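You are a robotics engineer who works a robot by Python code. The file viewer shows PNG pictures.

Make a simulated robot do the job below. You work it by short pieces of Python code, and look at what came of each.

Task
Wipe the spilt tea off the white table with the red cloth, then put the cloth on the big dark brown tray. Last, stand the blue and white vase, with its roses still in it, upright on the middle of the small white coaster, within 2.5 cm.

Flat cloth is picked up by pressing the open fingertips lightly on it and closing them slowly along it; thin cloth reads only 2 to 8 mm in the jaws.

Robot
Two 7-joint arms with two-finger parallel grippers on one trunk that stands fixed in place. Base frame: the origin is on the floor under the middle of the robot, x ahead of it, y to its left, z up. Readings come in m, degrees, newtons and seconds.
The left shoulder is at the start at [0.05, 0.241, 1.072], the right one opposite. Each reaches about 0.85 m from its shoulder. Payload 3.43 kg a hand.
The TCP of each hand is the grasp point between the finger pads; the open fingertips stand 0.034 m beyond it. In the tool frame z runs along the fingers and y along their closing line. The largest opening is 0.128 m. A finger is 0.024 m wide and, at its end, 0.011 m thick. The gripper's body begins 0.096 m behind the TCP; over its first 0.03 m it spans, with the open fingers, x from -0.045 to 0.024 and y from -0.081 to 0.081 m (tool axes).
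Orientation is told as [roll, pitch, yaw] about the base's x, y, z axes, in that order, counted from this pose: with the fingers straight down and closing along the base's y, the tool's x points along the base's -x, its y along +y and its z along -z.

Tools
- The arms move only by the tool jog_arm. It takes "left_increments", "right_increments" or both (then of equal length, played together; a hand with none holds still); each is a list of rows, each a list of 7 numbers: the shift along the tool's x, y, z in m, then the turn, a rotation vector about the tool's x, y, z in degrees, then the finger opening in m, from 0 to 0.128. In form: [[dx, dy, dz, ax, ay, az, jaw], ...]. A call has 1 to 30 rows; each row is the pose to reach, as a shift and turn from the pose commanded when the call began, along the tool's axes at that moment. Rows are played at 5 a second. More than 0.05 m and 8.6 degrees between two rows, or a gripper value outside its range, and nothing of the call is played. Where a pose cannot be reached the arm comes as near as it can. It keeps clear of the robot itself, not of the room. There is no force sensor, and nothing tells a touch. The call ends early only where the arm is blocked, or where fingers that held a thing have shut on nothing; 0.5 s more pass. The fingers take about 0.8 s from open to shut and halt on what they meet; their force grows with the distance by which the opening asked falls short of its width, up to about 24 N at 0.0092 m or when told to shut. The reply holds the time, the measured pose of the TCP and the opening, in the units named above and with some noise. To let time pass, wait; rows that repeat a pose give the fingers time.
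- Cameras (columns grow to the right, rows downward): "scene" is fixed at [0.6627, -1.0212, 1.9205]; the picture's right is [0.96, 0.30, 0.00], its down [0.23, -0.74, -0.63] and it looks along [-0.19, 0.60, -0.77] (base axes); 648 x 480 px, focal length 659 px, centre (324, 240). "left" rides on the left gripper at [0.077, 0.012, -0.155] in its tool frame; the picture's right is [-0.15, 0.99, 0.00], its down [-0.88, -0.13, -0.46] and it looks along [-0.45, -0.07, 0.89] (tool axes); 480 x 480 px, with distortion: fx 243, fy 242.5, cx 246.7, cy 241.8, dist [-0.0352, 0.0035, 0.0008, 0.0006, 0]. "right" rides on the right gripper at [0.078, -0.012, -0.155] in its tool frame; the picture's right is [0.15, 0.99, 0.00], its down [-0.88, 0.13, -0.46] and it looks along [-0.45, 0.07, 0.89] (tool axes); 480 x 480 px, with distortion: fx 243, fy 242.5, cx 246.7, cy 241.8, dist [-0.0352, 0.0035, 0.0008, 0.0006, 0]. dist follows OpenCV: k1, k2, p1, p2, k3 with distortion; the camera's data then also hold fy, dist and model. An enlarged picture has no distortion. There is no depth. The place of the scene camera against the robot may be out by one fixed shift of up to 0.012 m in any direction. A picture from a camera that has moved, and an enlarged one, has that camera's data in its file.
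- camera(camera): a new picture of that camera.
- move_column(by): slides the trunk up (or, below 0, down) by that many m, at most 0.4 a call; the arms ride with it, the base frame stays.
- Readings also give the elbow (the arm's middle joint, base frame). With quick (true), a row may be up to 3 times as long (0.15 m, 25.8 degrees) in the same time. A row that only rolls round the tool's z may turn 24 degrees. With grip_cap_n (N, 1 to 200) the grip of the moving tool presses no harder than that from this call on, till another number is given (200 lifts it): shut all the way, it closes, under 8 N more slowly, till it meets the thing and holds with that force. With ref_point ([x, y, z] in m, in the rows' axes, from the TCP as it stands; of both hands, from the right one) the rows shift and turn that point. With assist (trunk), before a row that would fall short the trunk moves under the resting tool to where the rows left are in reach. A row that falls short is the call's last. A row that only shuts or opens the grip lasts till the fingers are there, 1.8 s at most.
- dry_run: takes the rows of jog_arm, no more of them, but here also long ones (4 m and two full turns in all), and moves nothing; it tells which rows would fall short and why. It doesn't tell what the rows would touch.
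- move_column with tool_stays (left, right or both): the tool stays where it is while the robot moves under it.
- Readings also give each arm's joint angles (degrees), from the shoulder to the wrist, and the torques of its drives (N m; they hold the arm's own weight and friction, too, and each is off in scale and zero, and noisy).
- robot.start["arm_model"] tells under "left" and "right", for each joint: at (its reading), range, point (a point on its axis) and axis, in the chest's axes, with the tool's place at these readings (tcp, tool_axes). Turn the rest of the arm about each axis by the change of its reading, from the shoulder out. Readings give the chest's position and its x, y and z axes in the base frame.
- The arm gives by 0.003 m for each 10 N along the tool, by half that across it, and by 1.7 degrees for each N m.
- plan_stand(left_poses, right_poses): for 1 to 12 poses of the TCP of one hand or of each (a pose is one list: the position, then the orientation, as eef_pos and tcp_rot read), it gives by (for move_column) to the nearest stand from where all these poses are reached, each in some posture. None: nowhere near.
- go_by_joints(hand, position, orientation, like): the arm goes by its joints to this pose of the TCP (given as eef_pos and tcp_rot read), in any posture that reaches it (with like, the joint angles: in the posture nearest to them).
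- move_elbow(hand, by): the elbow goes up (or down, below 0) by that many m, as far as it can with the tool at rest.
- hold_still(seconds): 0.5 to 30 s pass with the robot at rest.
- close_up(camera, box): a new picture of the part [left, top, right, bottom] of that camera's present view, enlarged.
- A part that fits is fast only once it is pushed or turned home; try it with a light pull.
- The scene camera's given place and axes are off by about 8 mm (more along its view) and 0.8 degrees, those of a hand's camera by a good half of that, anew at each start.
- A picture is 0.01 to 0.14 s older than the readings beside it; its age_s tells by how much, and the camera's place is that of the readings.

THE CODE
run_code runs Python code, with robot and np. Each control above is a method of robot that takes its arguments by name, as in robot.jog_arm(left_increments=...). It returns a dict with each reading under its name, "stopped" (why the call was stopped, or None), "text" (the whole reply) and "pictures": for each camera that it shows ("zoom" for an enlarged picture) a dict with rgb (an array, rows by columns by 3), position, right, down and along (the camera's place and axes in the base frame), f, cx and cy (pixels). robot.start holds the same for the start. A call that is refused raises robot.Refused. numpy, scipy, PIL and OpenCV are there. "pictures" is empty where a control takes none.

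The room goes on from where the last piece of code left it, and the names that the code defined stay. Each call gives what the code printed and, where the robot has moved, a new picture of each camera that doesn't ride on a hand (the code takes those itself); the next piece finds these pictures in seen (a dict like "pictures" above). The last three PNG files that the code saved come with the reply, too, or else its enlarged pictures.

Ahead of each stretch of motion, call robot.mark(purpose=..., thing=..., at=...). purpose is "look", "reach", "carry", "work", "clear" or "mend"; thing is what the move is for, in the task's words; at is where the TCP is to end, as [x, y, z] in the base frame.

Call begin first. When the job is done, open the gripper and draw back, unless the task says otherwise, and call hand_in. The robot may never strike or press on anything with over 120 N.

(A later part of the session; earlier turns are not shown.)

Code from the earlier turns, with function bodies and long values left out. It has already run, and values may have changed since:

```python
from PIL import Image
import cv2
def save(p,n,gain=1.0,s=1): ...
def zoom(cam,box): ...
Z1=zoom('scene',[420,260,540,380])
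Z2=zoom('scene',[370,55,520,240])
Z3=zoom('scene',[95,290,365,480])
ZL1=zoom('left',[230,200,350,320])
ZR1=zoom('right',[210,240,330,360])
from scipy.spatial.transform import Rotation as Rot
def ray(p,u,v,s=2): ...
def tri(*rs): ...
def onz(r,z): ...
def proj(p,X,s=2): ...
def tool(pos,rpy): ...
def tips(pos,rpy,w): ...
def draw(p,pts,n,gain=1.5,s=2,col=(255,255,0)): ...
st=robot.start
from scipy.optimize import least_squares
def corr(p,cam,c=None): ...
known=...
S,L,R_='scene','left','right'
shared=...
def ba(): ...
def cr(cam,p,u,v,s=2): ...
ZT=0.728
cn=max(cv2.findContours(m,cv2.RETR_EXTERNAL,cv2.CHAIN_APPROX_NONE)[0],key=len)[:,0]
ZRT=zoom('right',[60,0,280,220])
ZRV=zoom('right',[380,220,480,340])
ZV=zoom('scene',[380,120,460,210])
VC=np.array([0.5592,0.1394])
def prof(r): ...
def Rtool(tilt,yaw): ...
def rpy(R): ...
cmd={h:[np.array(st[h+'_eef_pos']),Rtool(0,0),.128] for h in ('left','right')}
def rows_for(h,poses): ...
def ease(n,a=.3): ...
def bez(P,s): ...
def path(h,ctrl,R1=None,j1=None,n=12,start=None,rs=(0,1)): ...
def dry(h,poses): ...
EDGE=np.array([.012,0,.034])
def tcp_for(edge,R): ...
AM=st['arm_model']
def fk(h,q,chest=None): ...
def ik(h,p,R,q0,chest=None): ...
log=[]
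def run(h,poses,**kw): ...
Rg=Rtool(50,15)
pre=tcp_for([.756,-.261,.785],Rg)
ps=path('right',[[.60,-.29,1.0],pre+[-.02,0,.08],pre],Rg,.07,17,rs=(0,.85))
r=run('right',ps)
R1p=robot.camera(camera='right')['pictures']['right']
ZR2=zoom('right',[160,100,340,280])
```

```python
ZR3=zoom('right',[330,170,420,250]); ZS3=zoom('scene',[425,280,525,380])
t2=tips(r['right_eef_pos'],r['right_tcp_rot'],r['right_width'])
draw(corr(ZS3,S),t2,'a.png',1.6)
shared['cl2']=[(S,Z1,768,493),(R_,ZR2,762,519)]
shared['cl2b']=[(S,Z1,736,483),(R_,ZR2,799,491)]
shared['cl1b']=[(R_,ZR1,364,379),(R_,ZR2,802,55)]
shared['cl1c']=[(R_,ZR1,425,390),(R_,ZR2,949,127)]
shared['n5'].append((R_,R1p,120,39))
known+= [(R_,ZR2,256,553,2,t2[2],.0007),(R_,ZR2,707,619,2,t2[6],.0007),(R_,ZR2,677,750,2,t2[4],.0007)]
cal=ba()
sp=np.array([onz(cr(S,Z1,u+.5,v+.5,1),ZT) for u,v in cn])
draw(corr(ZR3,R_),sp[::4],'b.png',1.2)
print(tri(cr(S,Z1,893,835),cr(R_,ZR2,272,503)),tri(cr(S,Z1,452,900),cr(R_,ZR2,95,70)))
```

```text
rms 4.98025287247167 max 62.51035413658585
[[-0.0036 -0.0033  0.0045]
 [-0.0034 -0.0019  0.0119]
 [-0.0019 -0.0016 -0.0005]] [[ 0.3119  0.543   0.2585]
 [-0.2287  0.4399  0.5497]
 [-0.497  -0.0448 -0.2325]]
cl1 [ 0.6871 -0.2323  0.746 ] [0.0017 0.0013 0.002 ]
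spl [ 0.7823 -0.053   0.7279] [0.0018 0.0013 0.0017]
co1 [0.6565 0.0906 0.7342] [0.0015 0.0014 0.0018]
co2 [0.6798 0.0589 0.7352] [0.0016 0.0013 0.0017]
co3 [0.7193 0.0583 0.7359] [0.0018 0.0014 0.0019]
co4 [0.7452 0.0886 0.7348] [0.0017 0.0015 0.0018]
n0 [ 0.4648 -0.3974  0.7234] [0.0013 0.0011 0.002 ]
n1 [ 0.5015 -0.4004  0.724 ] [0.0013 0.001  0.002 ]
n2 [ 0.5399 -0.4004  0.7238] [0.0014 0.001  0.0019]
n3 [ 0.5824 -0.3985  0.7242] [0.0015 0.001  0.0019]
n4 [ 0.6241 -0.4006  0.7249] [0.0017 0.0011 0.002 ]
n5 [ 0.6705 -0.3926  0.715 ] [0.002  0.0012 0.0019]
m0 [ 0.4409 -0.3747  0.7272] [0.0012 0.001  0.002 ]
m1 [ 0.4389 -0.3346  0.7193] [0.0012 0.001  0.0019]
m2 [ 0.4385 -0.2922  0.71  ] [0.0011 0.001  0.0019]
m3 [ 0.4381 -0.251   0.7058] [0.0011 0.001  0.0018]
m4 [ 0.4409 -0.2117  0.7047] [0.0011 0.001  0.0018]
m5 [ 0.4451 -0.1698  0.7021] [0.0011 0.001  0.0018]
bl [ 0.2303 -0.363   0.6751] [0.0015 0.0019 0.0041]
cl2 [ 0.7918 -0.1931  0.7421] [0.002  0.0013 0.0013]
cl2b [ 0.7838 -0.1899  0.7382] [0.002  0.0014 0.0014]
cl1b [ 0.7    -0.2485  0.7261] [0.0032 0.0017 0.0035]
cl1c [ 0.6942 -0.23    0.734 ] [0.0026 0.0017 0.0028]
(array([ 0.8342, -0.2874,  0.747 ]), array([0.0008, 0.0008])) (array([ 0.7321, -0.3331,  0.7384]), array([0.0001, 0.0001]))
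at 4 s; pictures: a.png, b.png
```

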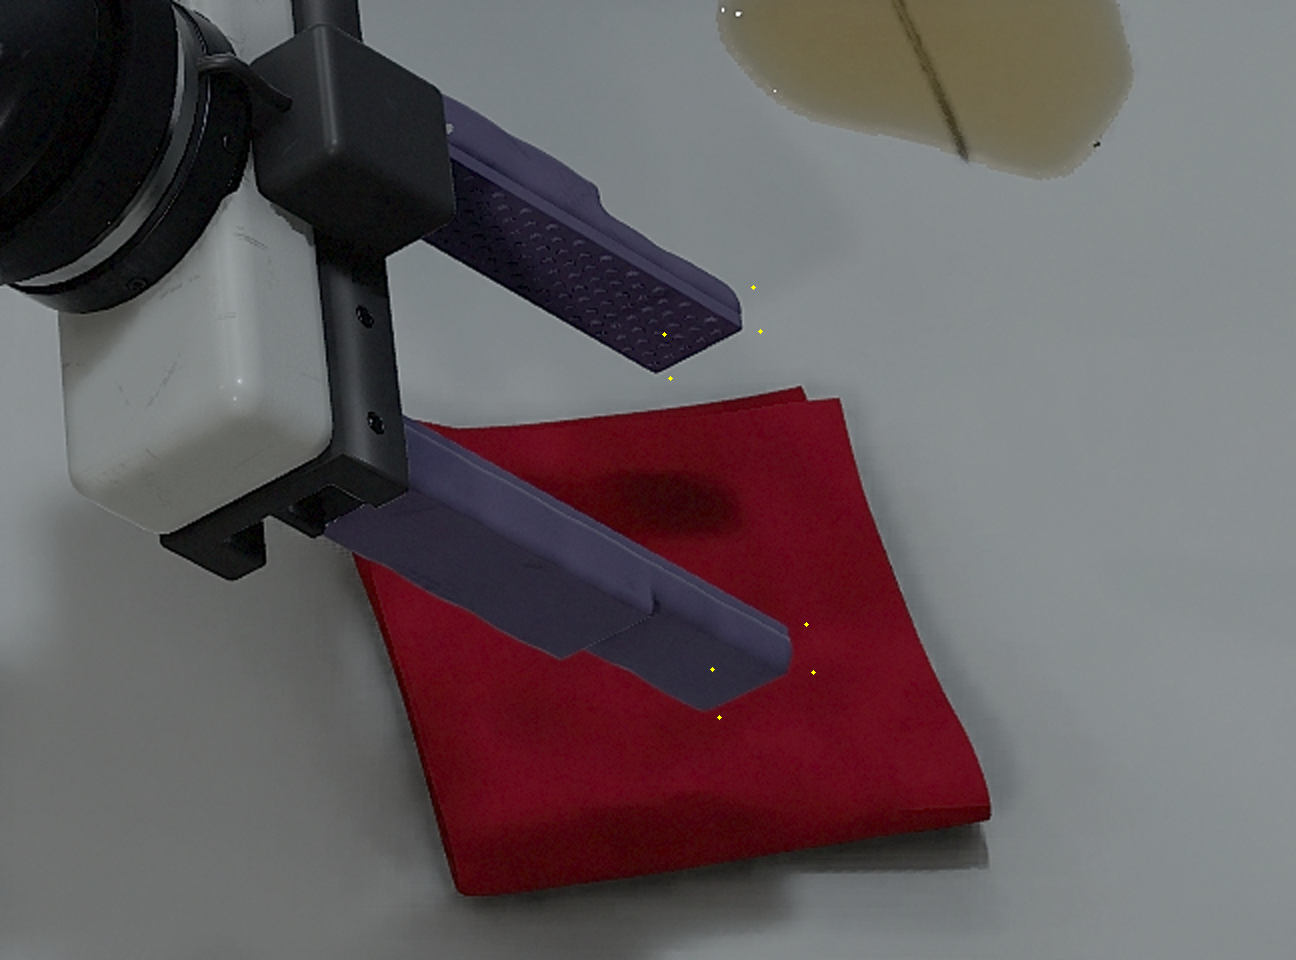

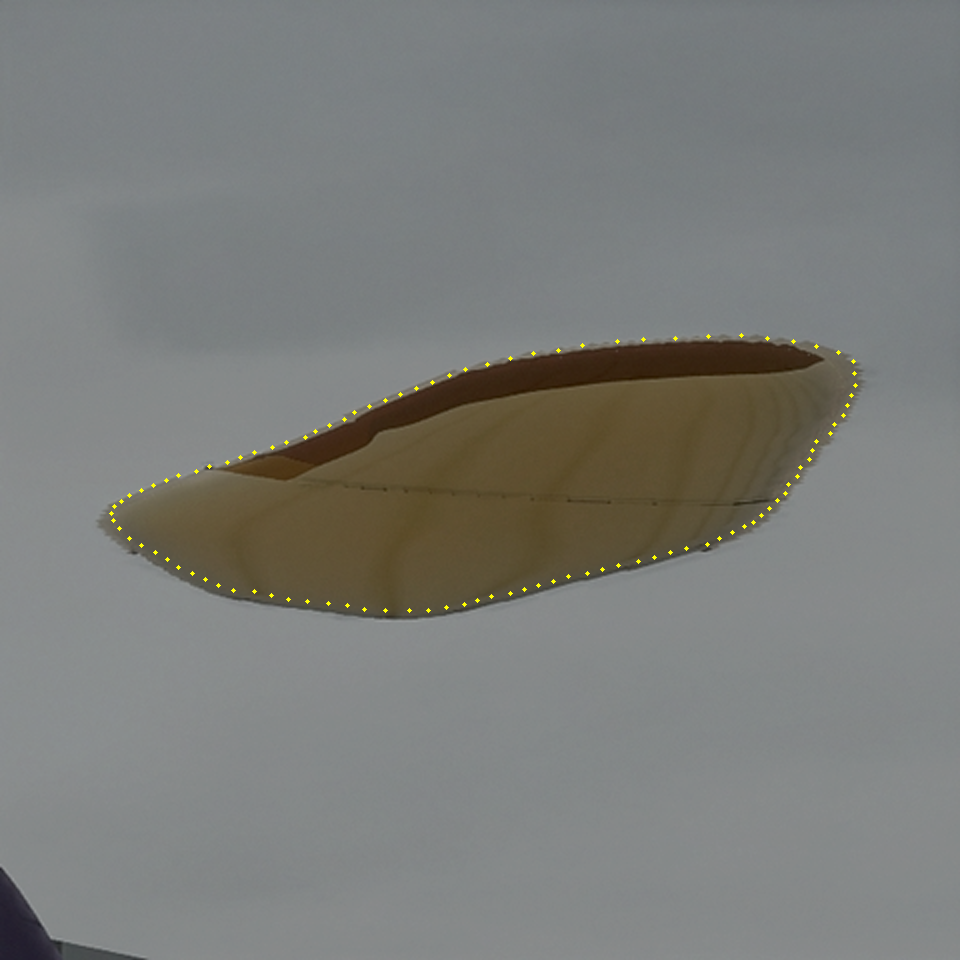

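```python
shared['n5'].pop()
known+=[(S,ZS3,742,328,2,t2[4],.001),(S,ZS3,656,373,2,t2[6],.001)]
shared['spl'].append((R_,ZR3,780,502))
cal=ba()
sp=np.array([onz(cr(S,Z1,u+.5,v+.5,1),ZT) for u,v in cn]);print(sp.min(0),sp.max(0))
draw(corr(ZR3,R_),sp[::4],'b.png',1.2)
cs=[tri(cr(S,Z1,893,835),cr(R_,ZR2,272,503)),tri(cr(S,Z1,452,900),cr(R_,ZR2,95,70)),tri(cr(S,Z1,768,493),cr(R_,ZR2,762,519)),tri(cr(S,Z1,350,508),cr(R_,ZR2,948,185))]
print(cs,np.mean([c[0] for c in cs],0))
```

```text
rms 0.590089770098645 max 2.7107368525670386
[[-0.0052 -0.0026  0.0044]
 [-0.003  -0.0024  0.0122]
 [-0.0008 -0.0017  0.0007]] [[ 0.337   0.5994  0.3377]
 [-0.3709  0.2871  0.6363]
 [-0.458  -0.2601 -0.1469]]
cl1 [ 0.6866 -0.2336  0.7463] [0.001  0.0012 0.0019]
spl [ 0.7823 -0.0546  0.7293] [0.0009 0.001  0.001 ]
co1 [0.6567 0.0894 0.735 ] [0.001  0.001  0.0015]
co2 [0.6799 0.0577 0.736 ] [0.001  0.001  0.0014]
co3 [0.7194 0.057  0.7367] [0.0012 0.0011 0.0016]
co4 [0.7453 0.0872 0.7357] [0.0011 0.0011 0.0015]
n0 [ 0.4643 -0.398   0.7242] [0.0007 0.0009 0.0014]
n1 [ 0.5009 -0.4011  0.7249] [0.0008 0.0009 0.0013]
n2 [ 0.5392 -0.4012  0.7247] [0.0008 0.0009 0.0013]
n3 [ 0.5817 -0.3994  0.7251] [0.0008 0.0009 0.0013]
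n4 [ 0.6234 -0.4014  0.7253] [0.0009 0.001  0.0015]
n5 [ 0.663  -0.4006  0.7249] [0.001  0.001  0.0015]
m0 [ 0.4405 -0.3753  0.7279] [0.0007 0.0009 0.0013]
m1 [ 0.4386 -0.3351  0.72  ] [0.0007 0.0009 0.0013]
m2 [ 0.4383 -0.2928  0.7107] [0.0007 0.0009 0.0013]
m3 [ 0.4379 -0.2516  0.7064] [0.0007 0.0009 0.0012]
m4 [ 0.4409 -0.2125  0.7052] [0.0007 0.0009 0.0012]
m5 [ 0.4451 -0.1706  0.7026] [0.0007 0.0009 0.0012]
bl [ 0.2302 -0.3631  0.6758] [0.0014 0.0018 0.0035]
cl2 [ 0.7915 -0.1938  0.7424] [0.0011 0.0009 0.001 ]
cl2b [ 0.7834 -0.1905  0.7385] [0.0011 0.001  0.001 ]
cl1b [ 0.6954 -0.2509  0.7314] [0.0029 0.0015 0.0033]
cl1c [ 0.6911 -0.2324  0.7378] [0.0022 0.0015 0.0026]
[ 0.7529 -0.1114  0.728 ] [ 0.8466 -0.0457  0.728 ]
[(array([ 0.8339, -0.2876,  0.7467]), array([0.0012, 0.0012])), (array([ 0.7319, -0.3329,  0.7379]), array([0.0008, 0.0008])), (array([ 0.7914, -0.1938,  0.7424]), array([0.0002, 0.0002])), (array([ 0.6868, -0.2355,  0.7501]), array([0.0001, 0.0001]))] [ 0.761  -0.2624  0.7443]
at 4 s; pictures: b.png
```

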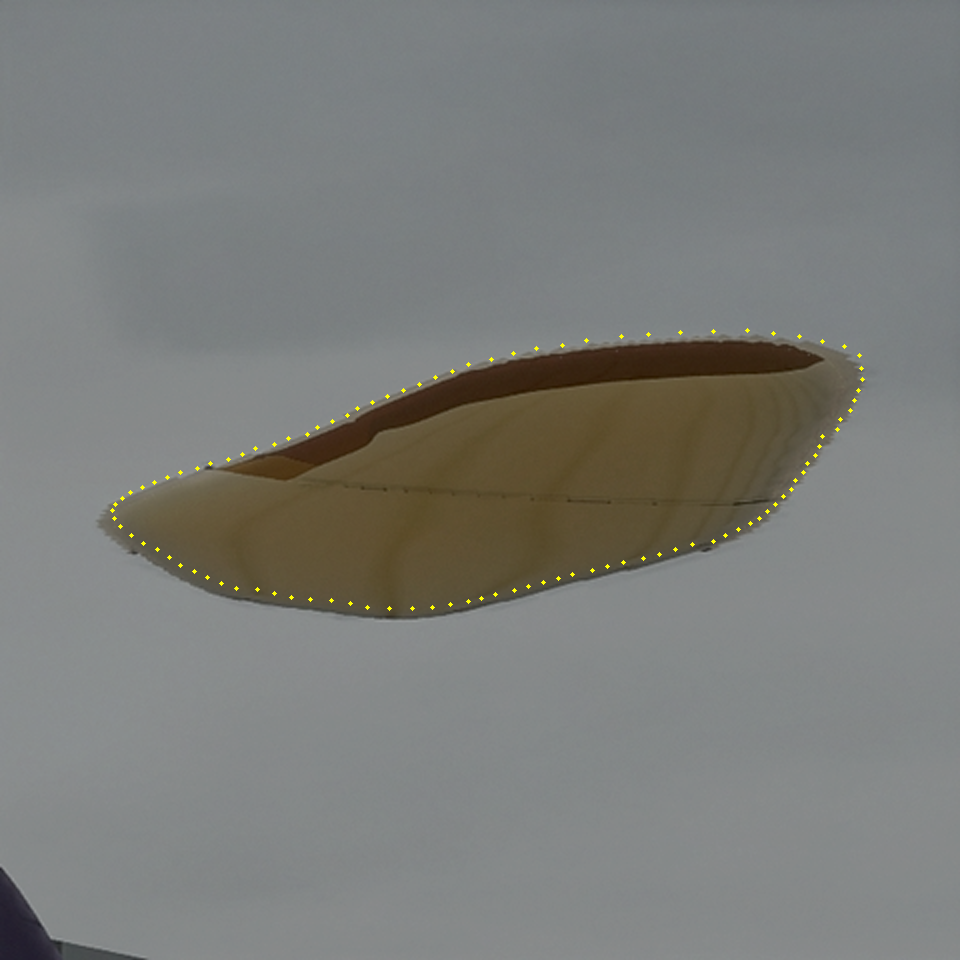

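```python
ZT=0.729
cmd['right'][0]=cmd['right'][0]+[.001,-.002,.0005]
def edge(r,h='right'):
    t,R=tool(r[h+'_eef_pos'],r[h+'_tcp_rot']); return t+R@EDGE
def force(h,ra,rb):
    q=rb[h+'_joint angles'];p,R,P,A=fk(h,q,rb['chest position'])
    J=np.cross(A,p+R@EDGE-P); dt=np.array(rb[h+'_joint torques'])-np.array(ra[h+'_joint torques'])
    return -np.linalg.lstsq(J,dt,rcond=None)[0], dt, J[:,2]
rfree=r
g=tcp_for([.762,-.262,.736],Rg)
robot.mark(purpose='reach',thing='red cloth',at=g.tolist())
r=run('right',path('right',[g],n=7))
print(edge(r),force('right',rfree,r))
save(zoom('right',[150,130,350,330]),'a.png',1.4,2); save(zoom('scene',[425,290,525,385]),'b.png',1.5,2)
```

```text
t 5.6 stopped None pos [0.7438, -0.2646, 0.7689] err [-0.0005  0.0021  0.0019] rot [-0.2, -50.0, 15.1] w 0.0702 
 q [77.1, 37.3, -96.7, 61.3, -111.8, 24.1, -155.6] tq [13.59, 1.77, 4.37, 0.39, -0.04, -0.2, 0.24] chest [-0.0009, -0.0006, 1.0727]
[ 0.7615 -0.2599  0.7379] (array([0.2396, 0.3678, 3.15  ]), array([-2.14,  0.26, -1.78, -0.13,  0.12,  0.51,  0.04]), array([ 0.7117,  0.0043,  0.4163,  0.0017, -0.0341, -0.1809, -0.0001]))
at 6 s; pictures: scene, a.png, b.png
```

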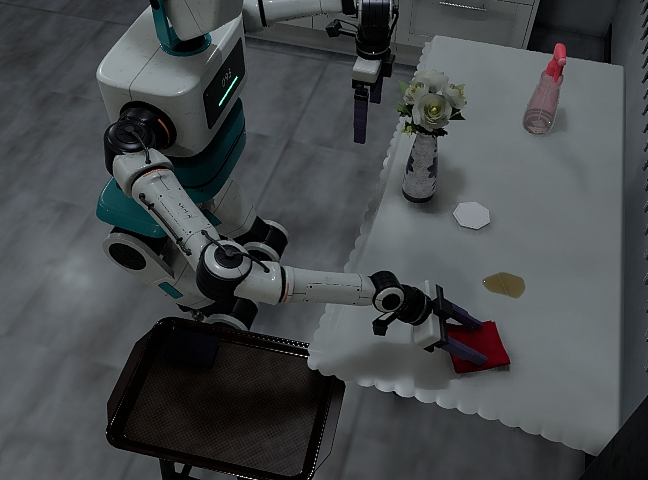

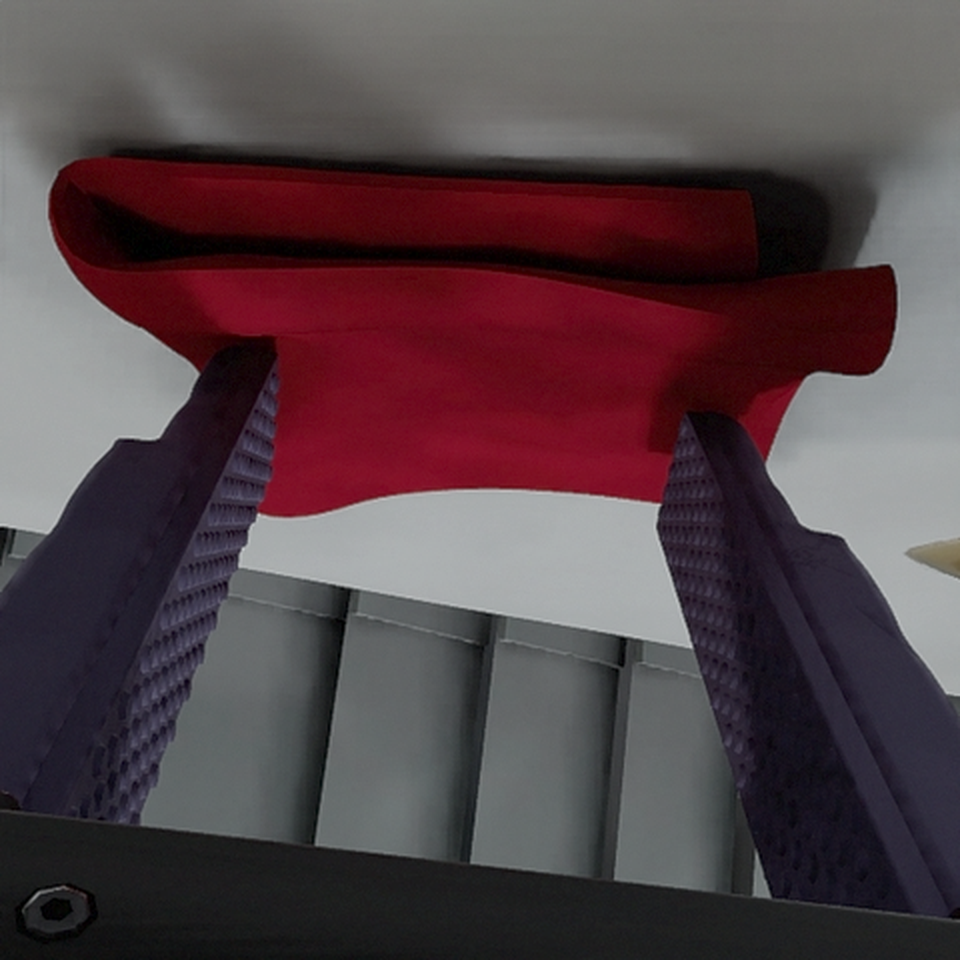

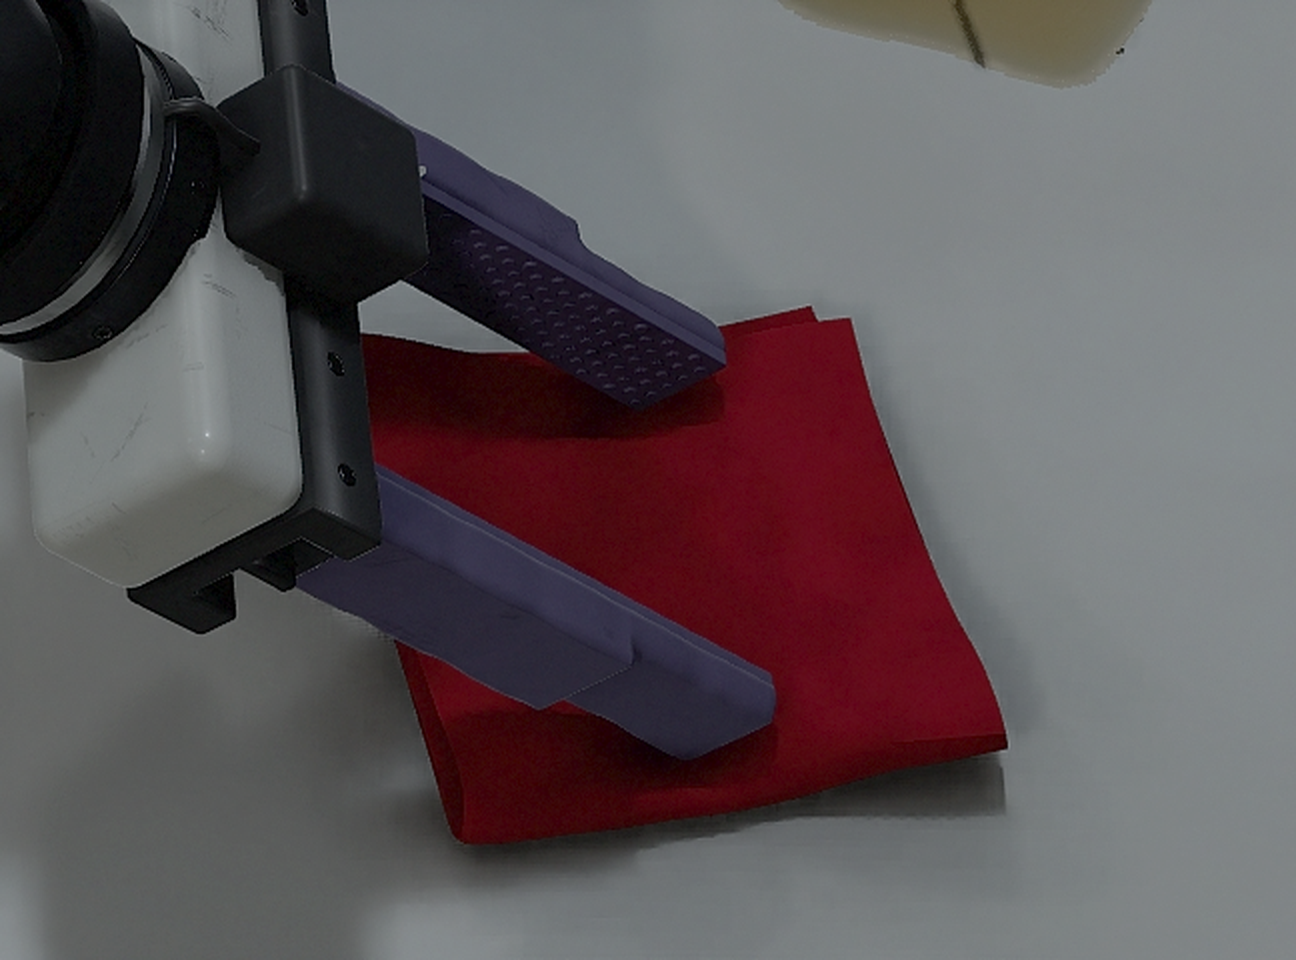

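```python
rtouch=r
g2=g+[0,0,-.0012]
robot.mark(purpose='reach',thing='red cloth',at=g2.tolist())
ps=[[g2,Rg,max(0,.07-.005*(i+1))] for i in range(14)]
ps[-1][2]=0
r=run('right',ps)
print(edge(r),force('right',rfree,r))
save(zoom('right',[150,130,350,330]),'a.png',1.4,2); save(zoom('scene',[425,290,525,385]),'b.png',1.5,2)
```

```text
t 11.1 stopped None pos [0.7425, -0.2646, 0.7693] err [-0.0018  0.0021  0.0035] rot [0.0, -50.7, 14.9] w 0.0113 
 q [76.7, 37.5, -96.5, 61.4, -111.9, 23.1, -155.7] tq [12.28, 2.26, 3.67, 0.71, 0.01, 0.11, 0.22] chest [-0.0009, -0.0006, 1.0726]
[ 0.7606 -0.2598  0.7385] (array([3.1983, 0.8246, 3.4477]), array([-3.45,  0.75, -2.48,  0.19,  0.17,  0.82,  0.02]), array([ 0.7121,  0.0042,  0.4194,  0.0043, -0.0324, -0.1836, -0.    ]))
at 11 s; pictures: scene, a.png, b.png
```

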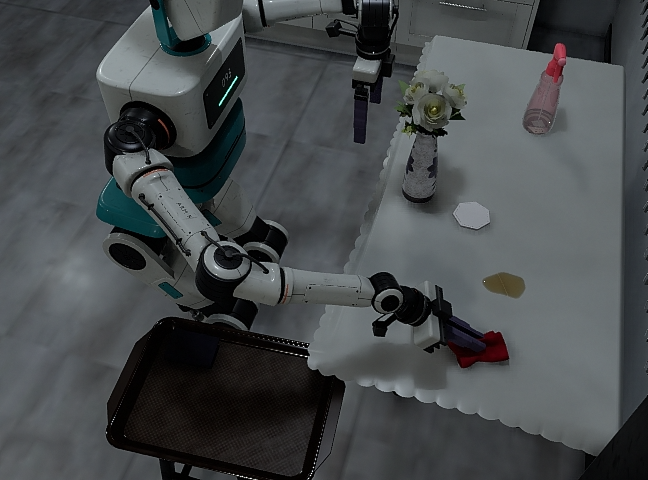

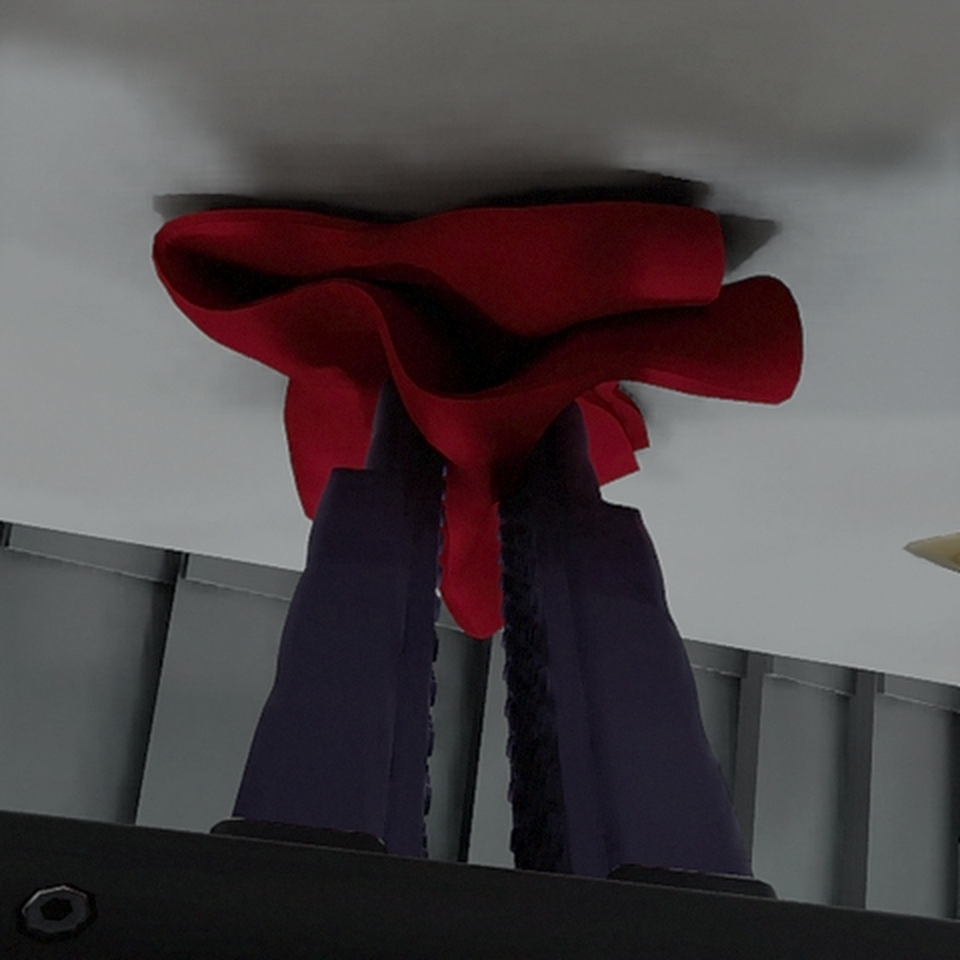

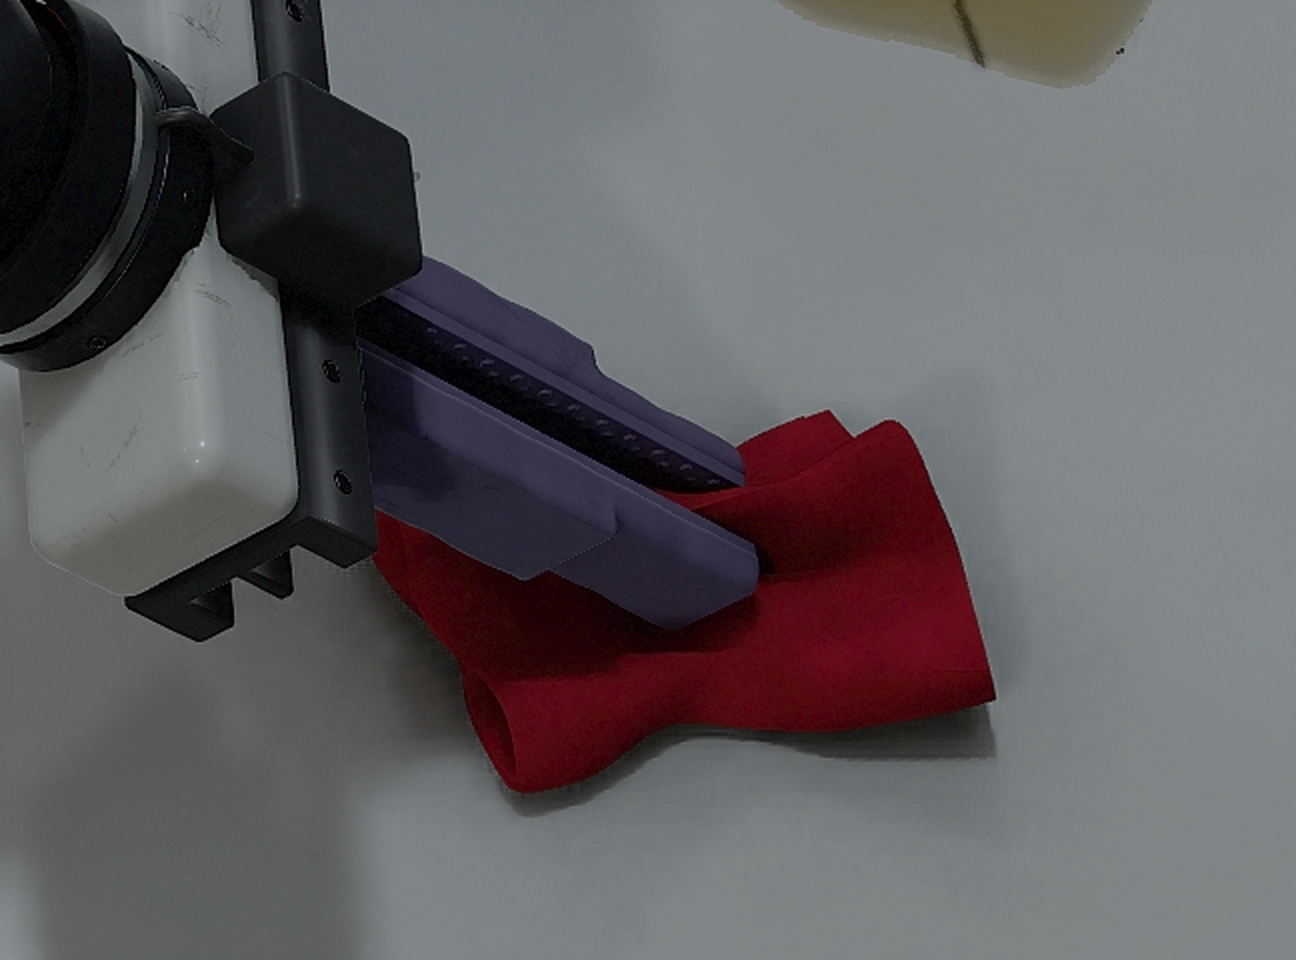

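```python
Rw=Rtool(50,12); ZW=.7348
a=tcp_for([.812,-.160,ZW],Rw); b=tcp_for([.789,-.018,ZW],Rw)
p1=path('right',[g2+[.005,.01,.022],a+[0,-.03,.022],a],Rw,0,8)
p2=path('right',[(a+b)/2+[.002,0,0],b],Rw,0,14,start=p1[-1])
d=dry('right',p1+p2)
if 'every row' in d['text']:
    robot.mark(purpose='carry',thing='red cloth',at=a.tolist())
    r=run('right',p1); print(edge(r),force('right',rfree,r))
    robot.mark(purpose='work',thing='spilt tea',at=b.tolist())
    r=run('right',p2); print(edge(r),force('right',rfree,r))
    save(robot.camera(camera='right')['pictures']['right'],'a.png',1.4,2); ZS4=zoom('scene',[435,220,545,315]);save(ZS4,'b.png',1.5,2)
```

```text
every row is in reach
t 13.2 stopped None pos [0.7944, -0.1633, 0.7698] err [0.0003 0.0005 0.004 ] rot [-0.6, -50.7, 12.3] w 0.0103 
 q [77.0, 15.4, -96.3, 39.7, -114.6, 26.3, -150.0] tq [12.46, -0.56, 2.56, 1.23, 0.46, 0.16, 0.21] chest [-0.0009, -0.0006, 1.0722]
[ 0.8128 -0.1597  0.739 ] (array([-0.9181, -2.0047,  5.8892]), array([-3.27, -2.07, -3.59,  0.71,  0.62,  0.87,  0.01]), array([ 0.7628, -0.0183,  0.2791, -0.0129, -0.0452, -0.1735, -0.0001]))
t 16.4 stopped None pos [0.7725, -0.0224, 0.7705] err [ 0.0014 -0.0006  0.0047] rot [-0.9, -50.7, 12.4] w 0.0104 
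 q [77.2, -1.2, -99.6, 34.6, -128.2, 32.5, -130.0] tq [12.28, -2.45, 2.16, 2.56, 0.76, -0.08, 0.28] chest [-0.0008, -0.0008, 1.0721]
[ 0.7909 -0.0189  0.7397] (array([ 4.7613, -2.5652,  3.7359]), array([-3.45, -3.96, -3.99,  2.04,  0.92,  0.63,  0.08]), array([ 0.7415, -0.0492,  0.2013, -0.0312, -0.0839, -0.1272, -0.0002]))
at 16 s; pictures: scene, a.png, b.png
```

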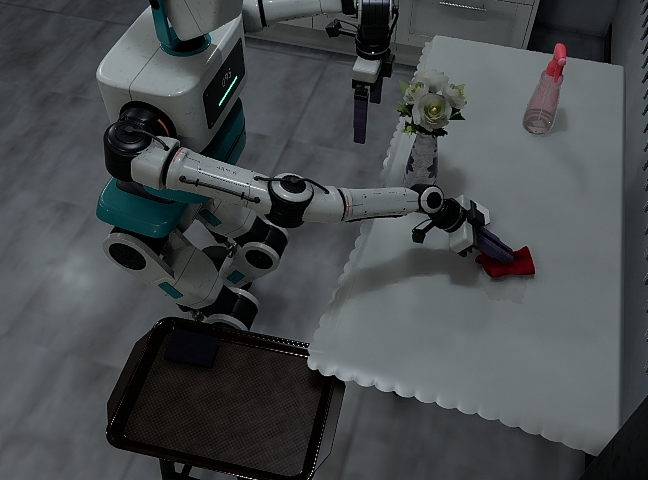

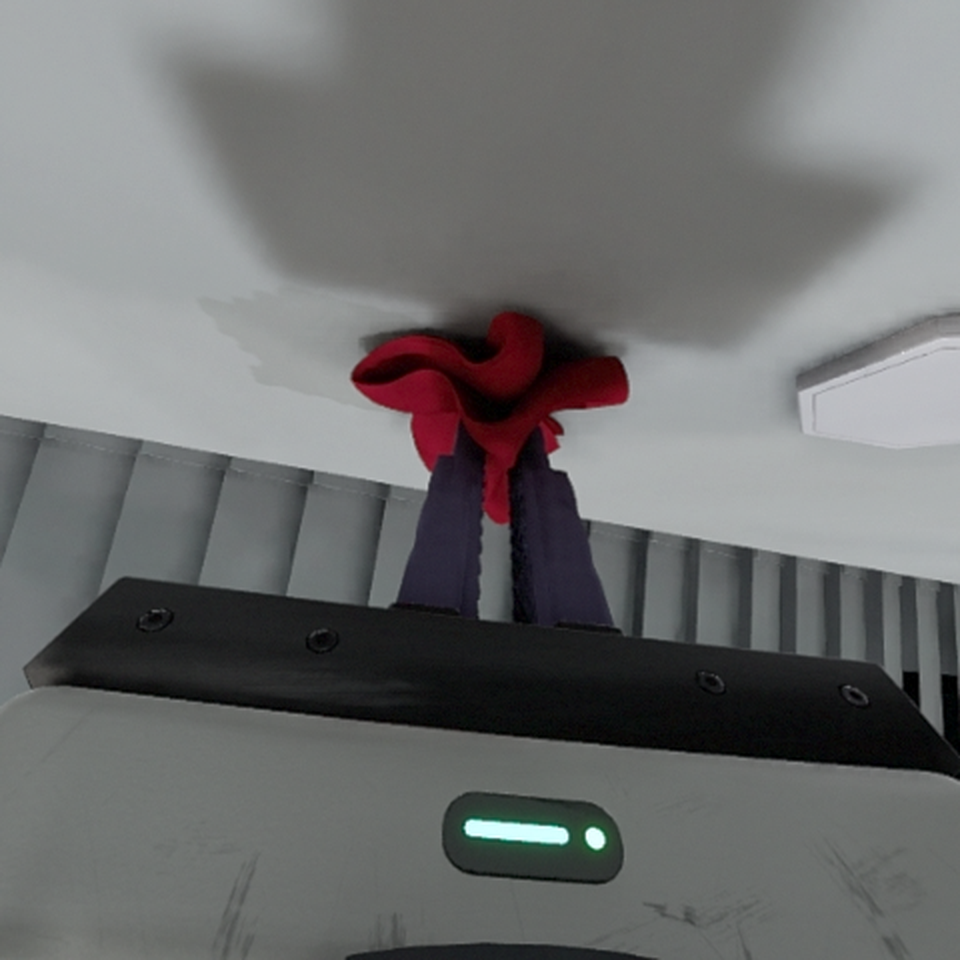

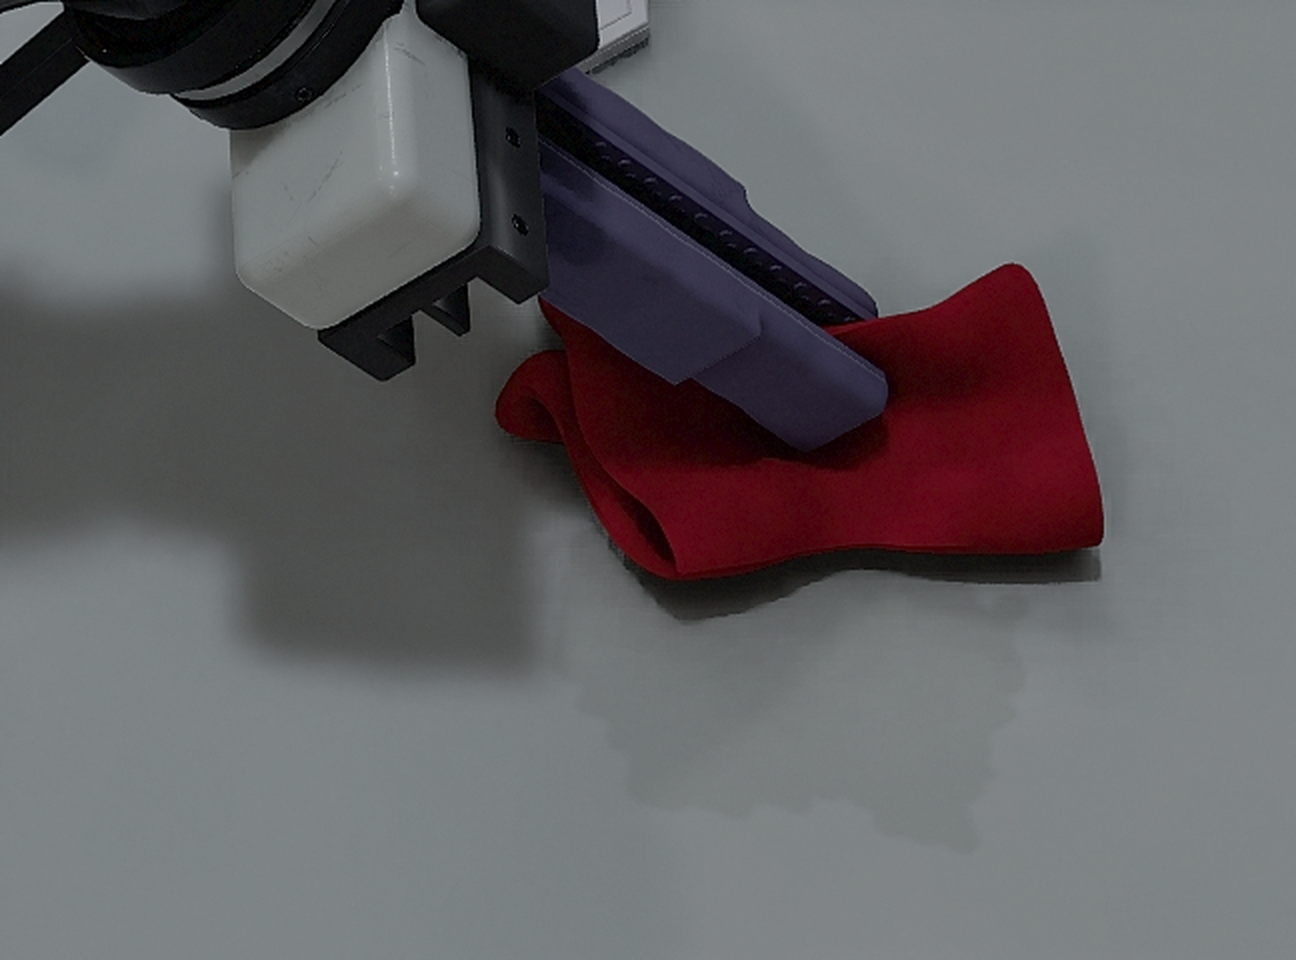

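```python
print([onz(cr(S,ZS4,*q),ZT)[:2] for q in [(575,700),(635,805),(975,850),(1025,680),(1020,600)]])
c=tcp_for([.813,-.185,ZW],Rw)
robot.mark(purpose='work',thing='spilt tea',at=c.tolist())
r=run('right',path('right',[(c+b)/2+[.002,0,0],c],Rw,0,16)); print(edge(r),force('right',rfree,r))
save(robot.camera(camera='right')['pictures']['right'],'a.png',1.4,2); ZS5=zoom('scene',[435,225,555,330]);save(ZS5,'b.png',1.5,2)
def enh(p,n):
    im=cv2.GaussianBlur(p['rgb'].astype(np.float32),(0,0),1.5); y=(im[...,0]+im[...,1])/2-im[...,2]
    Image.fromarray(np.clip((y-np.median(y))*25+100,0,255).astype(np.uint8)).resize((im.shape[1]*2,im.shape[0]*2)).save(n)
enh(ZS5,'c.png')
```

```text
[array([ 0.7564, -0.1077]), array([ 0.7727, -0.1318]), array([ 0.8443, -0.1224]), array([ 0.8502, -0.0739]), array([ 0.8471, -0.0522])]
t 19.9 stopped None pos [0.7945, -0.1836, 0.77] err [-0.0006  0.0052  0.0042] rot [0.1, -50.7, 12.1] w 0.0103 
 q [77.1, 17.7, -96.4, 39.9, -109.6, 25.1, -155.3] tq [13.89, 2.77, 2.5, -0.95, -0.07, 0.53, 0.14] chest [-0.0007, -0.0005, 1.0721]
[ 0.8128 -0.1796  0.7392] (array([-1.0096,  2.1345,  4.0744]), array([-1.84,  1.26, -3.65, -1.47,  0.09,  1.24, -0.06]), array([ 0.7632, -0.0137,  0.2891, -0.015 , -0.0355, -0.1829, -0.    ]))
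at 20 s; pictures: scene, a.png, b.png, c.png
```

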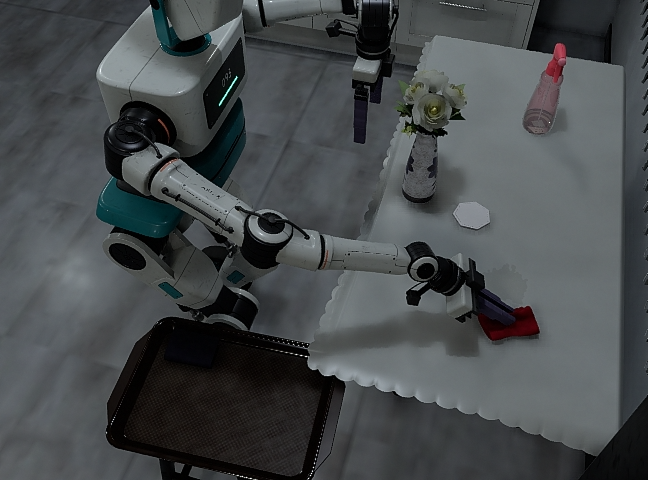

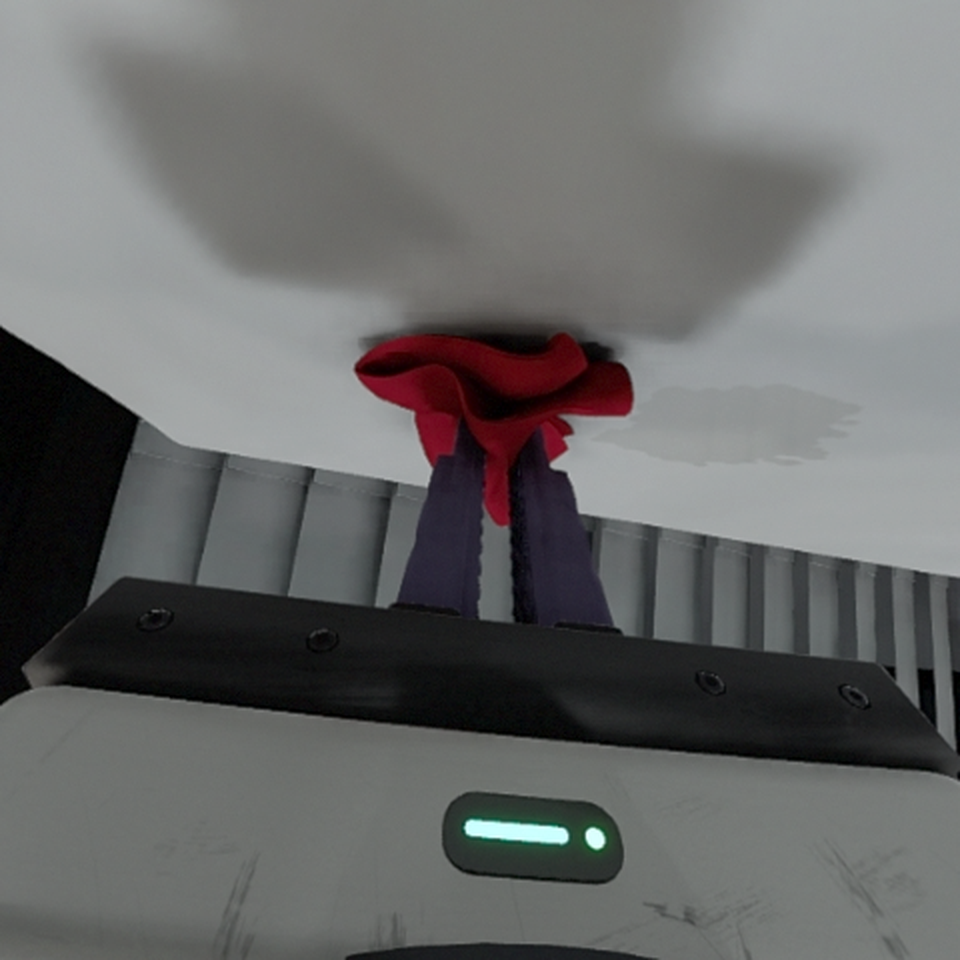

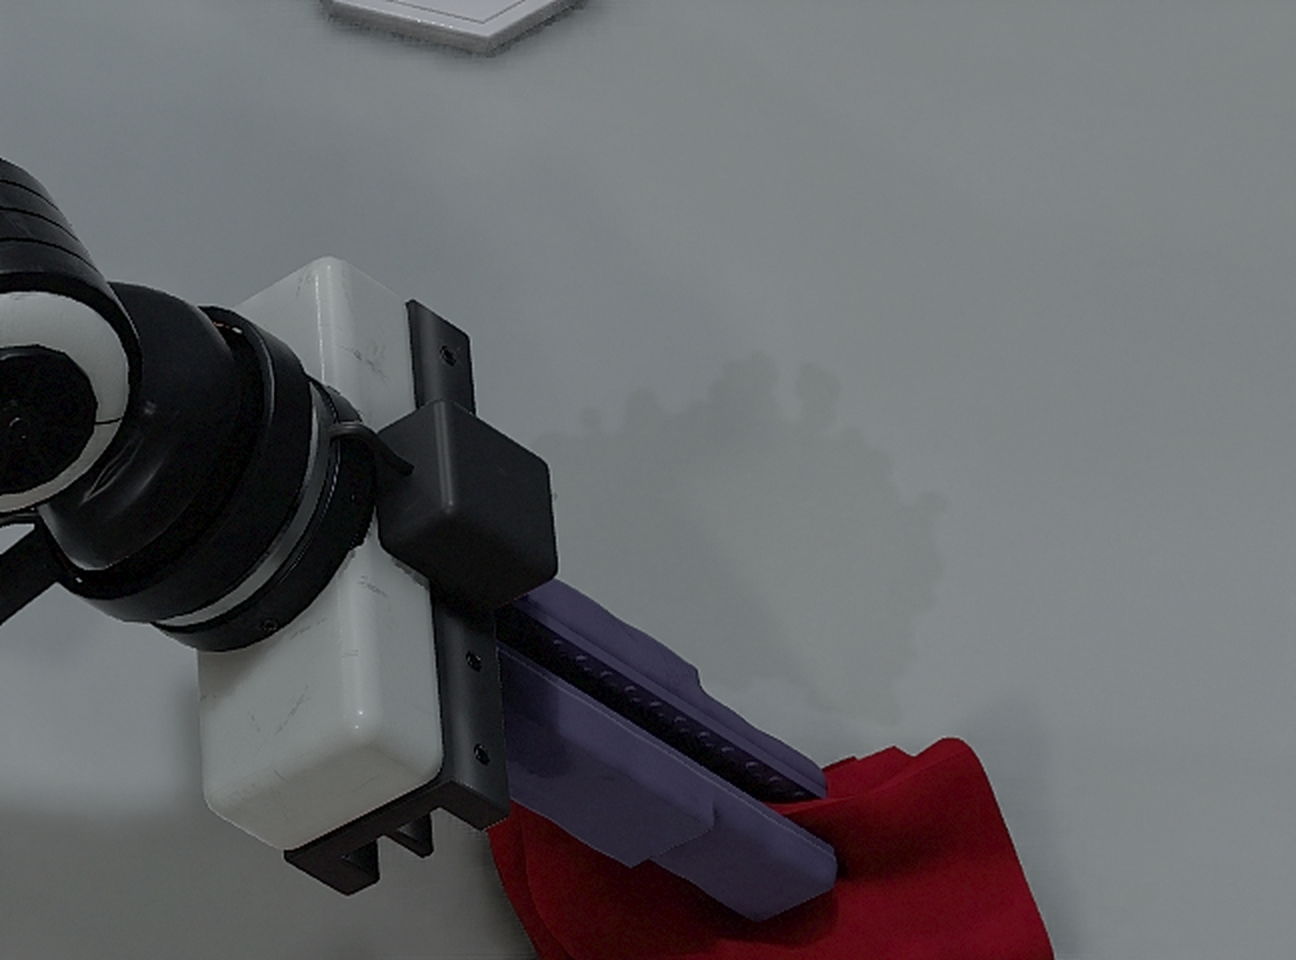

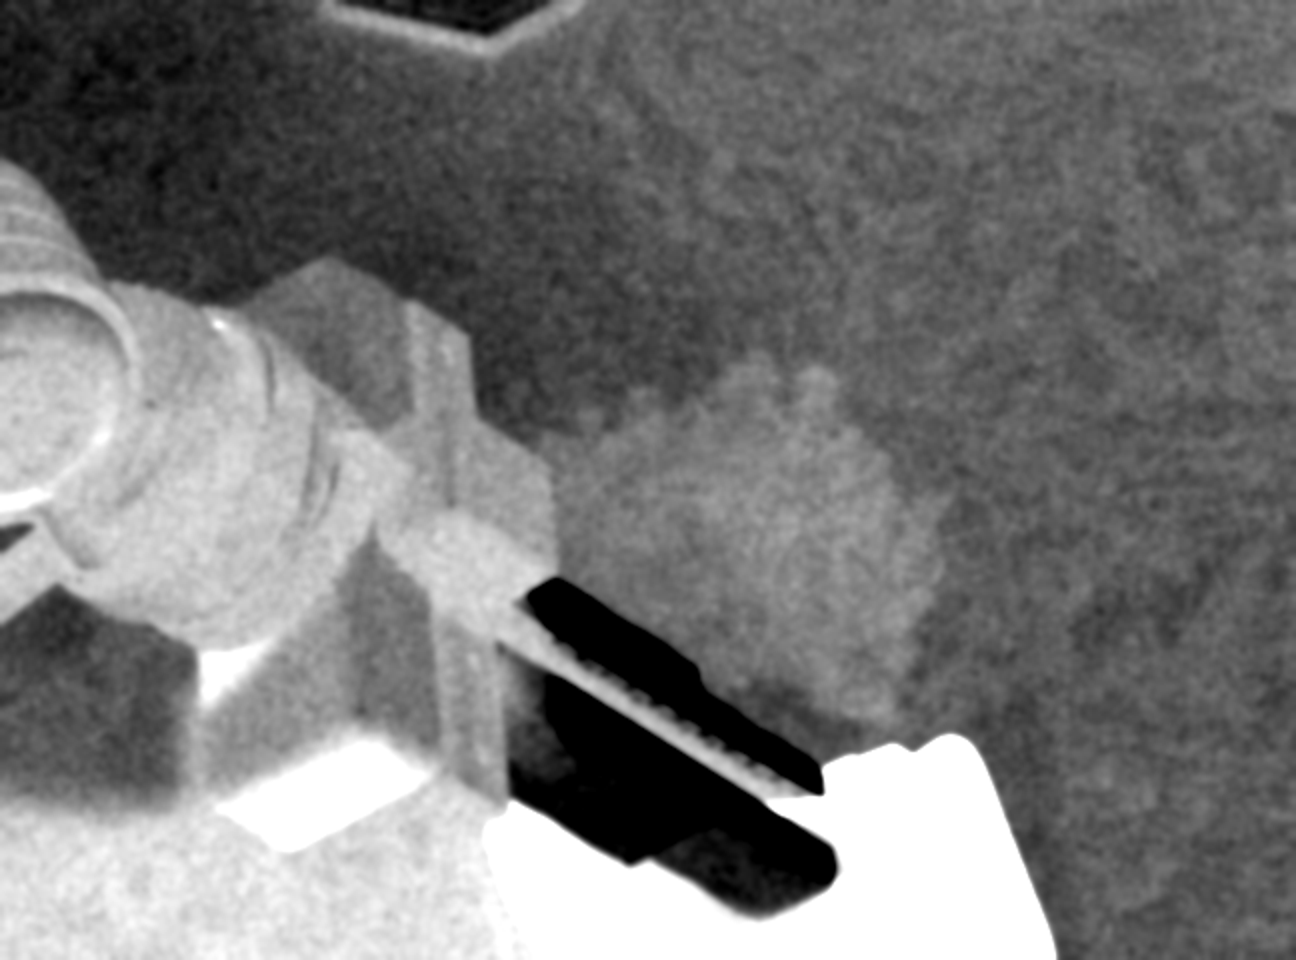

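```python
def ortho(p,cam,z=ZT,x=(.70,.90),y=(-.18,.04),res=.0005):
    xs=np.arange(*x,res);ys=np.arange(y[1],y[0],-res);X,Y=np.meshgrid(xs,ys)
    uv=proj(corr(p,cam),np.stack([X.ravel(),Y.ravel(),np.full(X.size,z)],1),1)-.5
    return cv2.remap(p['rgb'].astype(np.float32),uv[:,0].reshape(X.shape).astype(np.float32),uv[:,1].reshape(X.shape).astype(np.float32),cv2.INTER_LINEAR)
def samp(p,cam,x,y):
    return ortho(p,cam,x=(x-.003,x+.003),y=(y-.003,y+.003)).mean((0,1))
for p_ in (ZS4,ZS5):
    print([ (samp(p_,S,*i)/samp(p_,S,*o)).round(3) for i,o in [((.837,-.115),(.852,-.115)),((.842,-.08),(.857,-.08)),((.808,-.117),(.808,-.131))]])
ZR5=zoom('right',[280,140,450,290])
o=[ortho(Z1,S),ortho(ZS4,S),ortho(ZS5,S)]
o=[np.clip((x-np.median(x[200:300,330:380]))*8+140,0,255).astype(np.uint8) for x in o]
Image.fromarray(np.hstack(o)).save('a.png'); save(ZR5,'b.png',1,2)
```

```text
[array([0.922, 0.934, 0.909], dtype=float32), array([0.938, 0.933, 0.916], dtype=float32), array([0.932, 0.928, 0.911], dtype=float32)]
[array([0.934, 0.931, 0.922], dtype=float32), array([0.944, 0.935, 0.925], dtype=float32), array([1.437, 1.473, 1.298], dtype=float32)]
at 20 s; pictures: a.png, b.png
```

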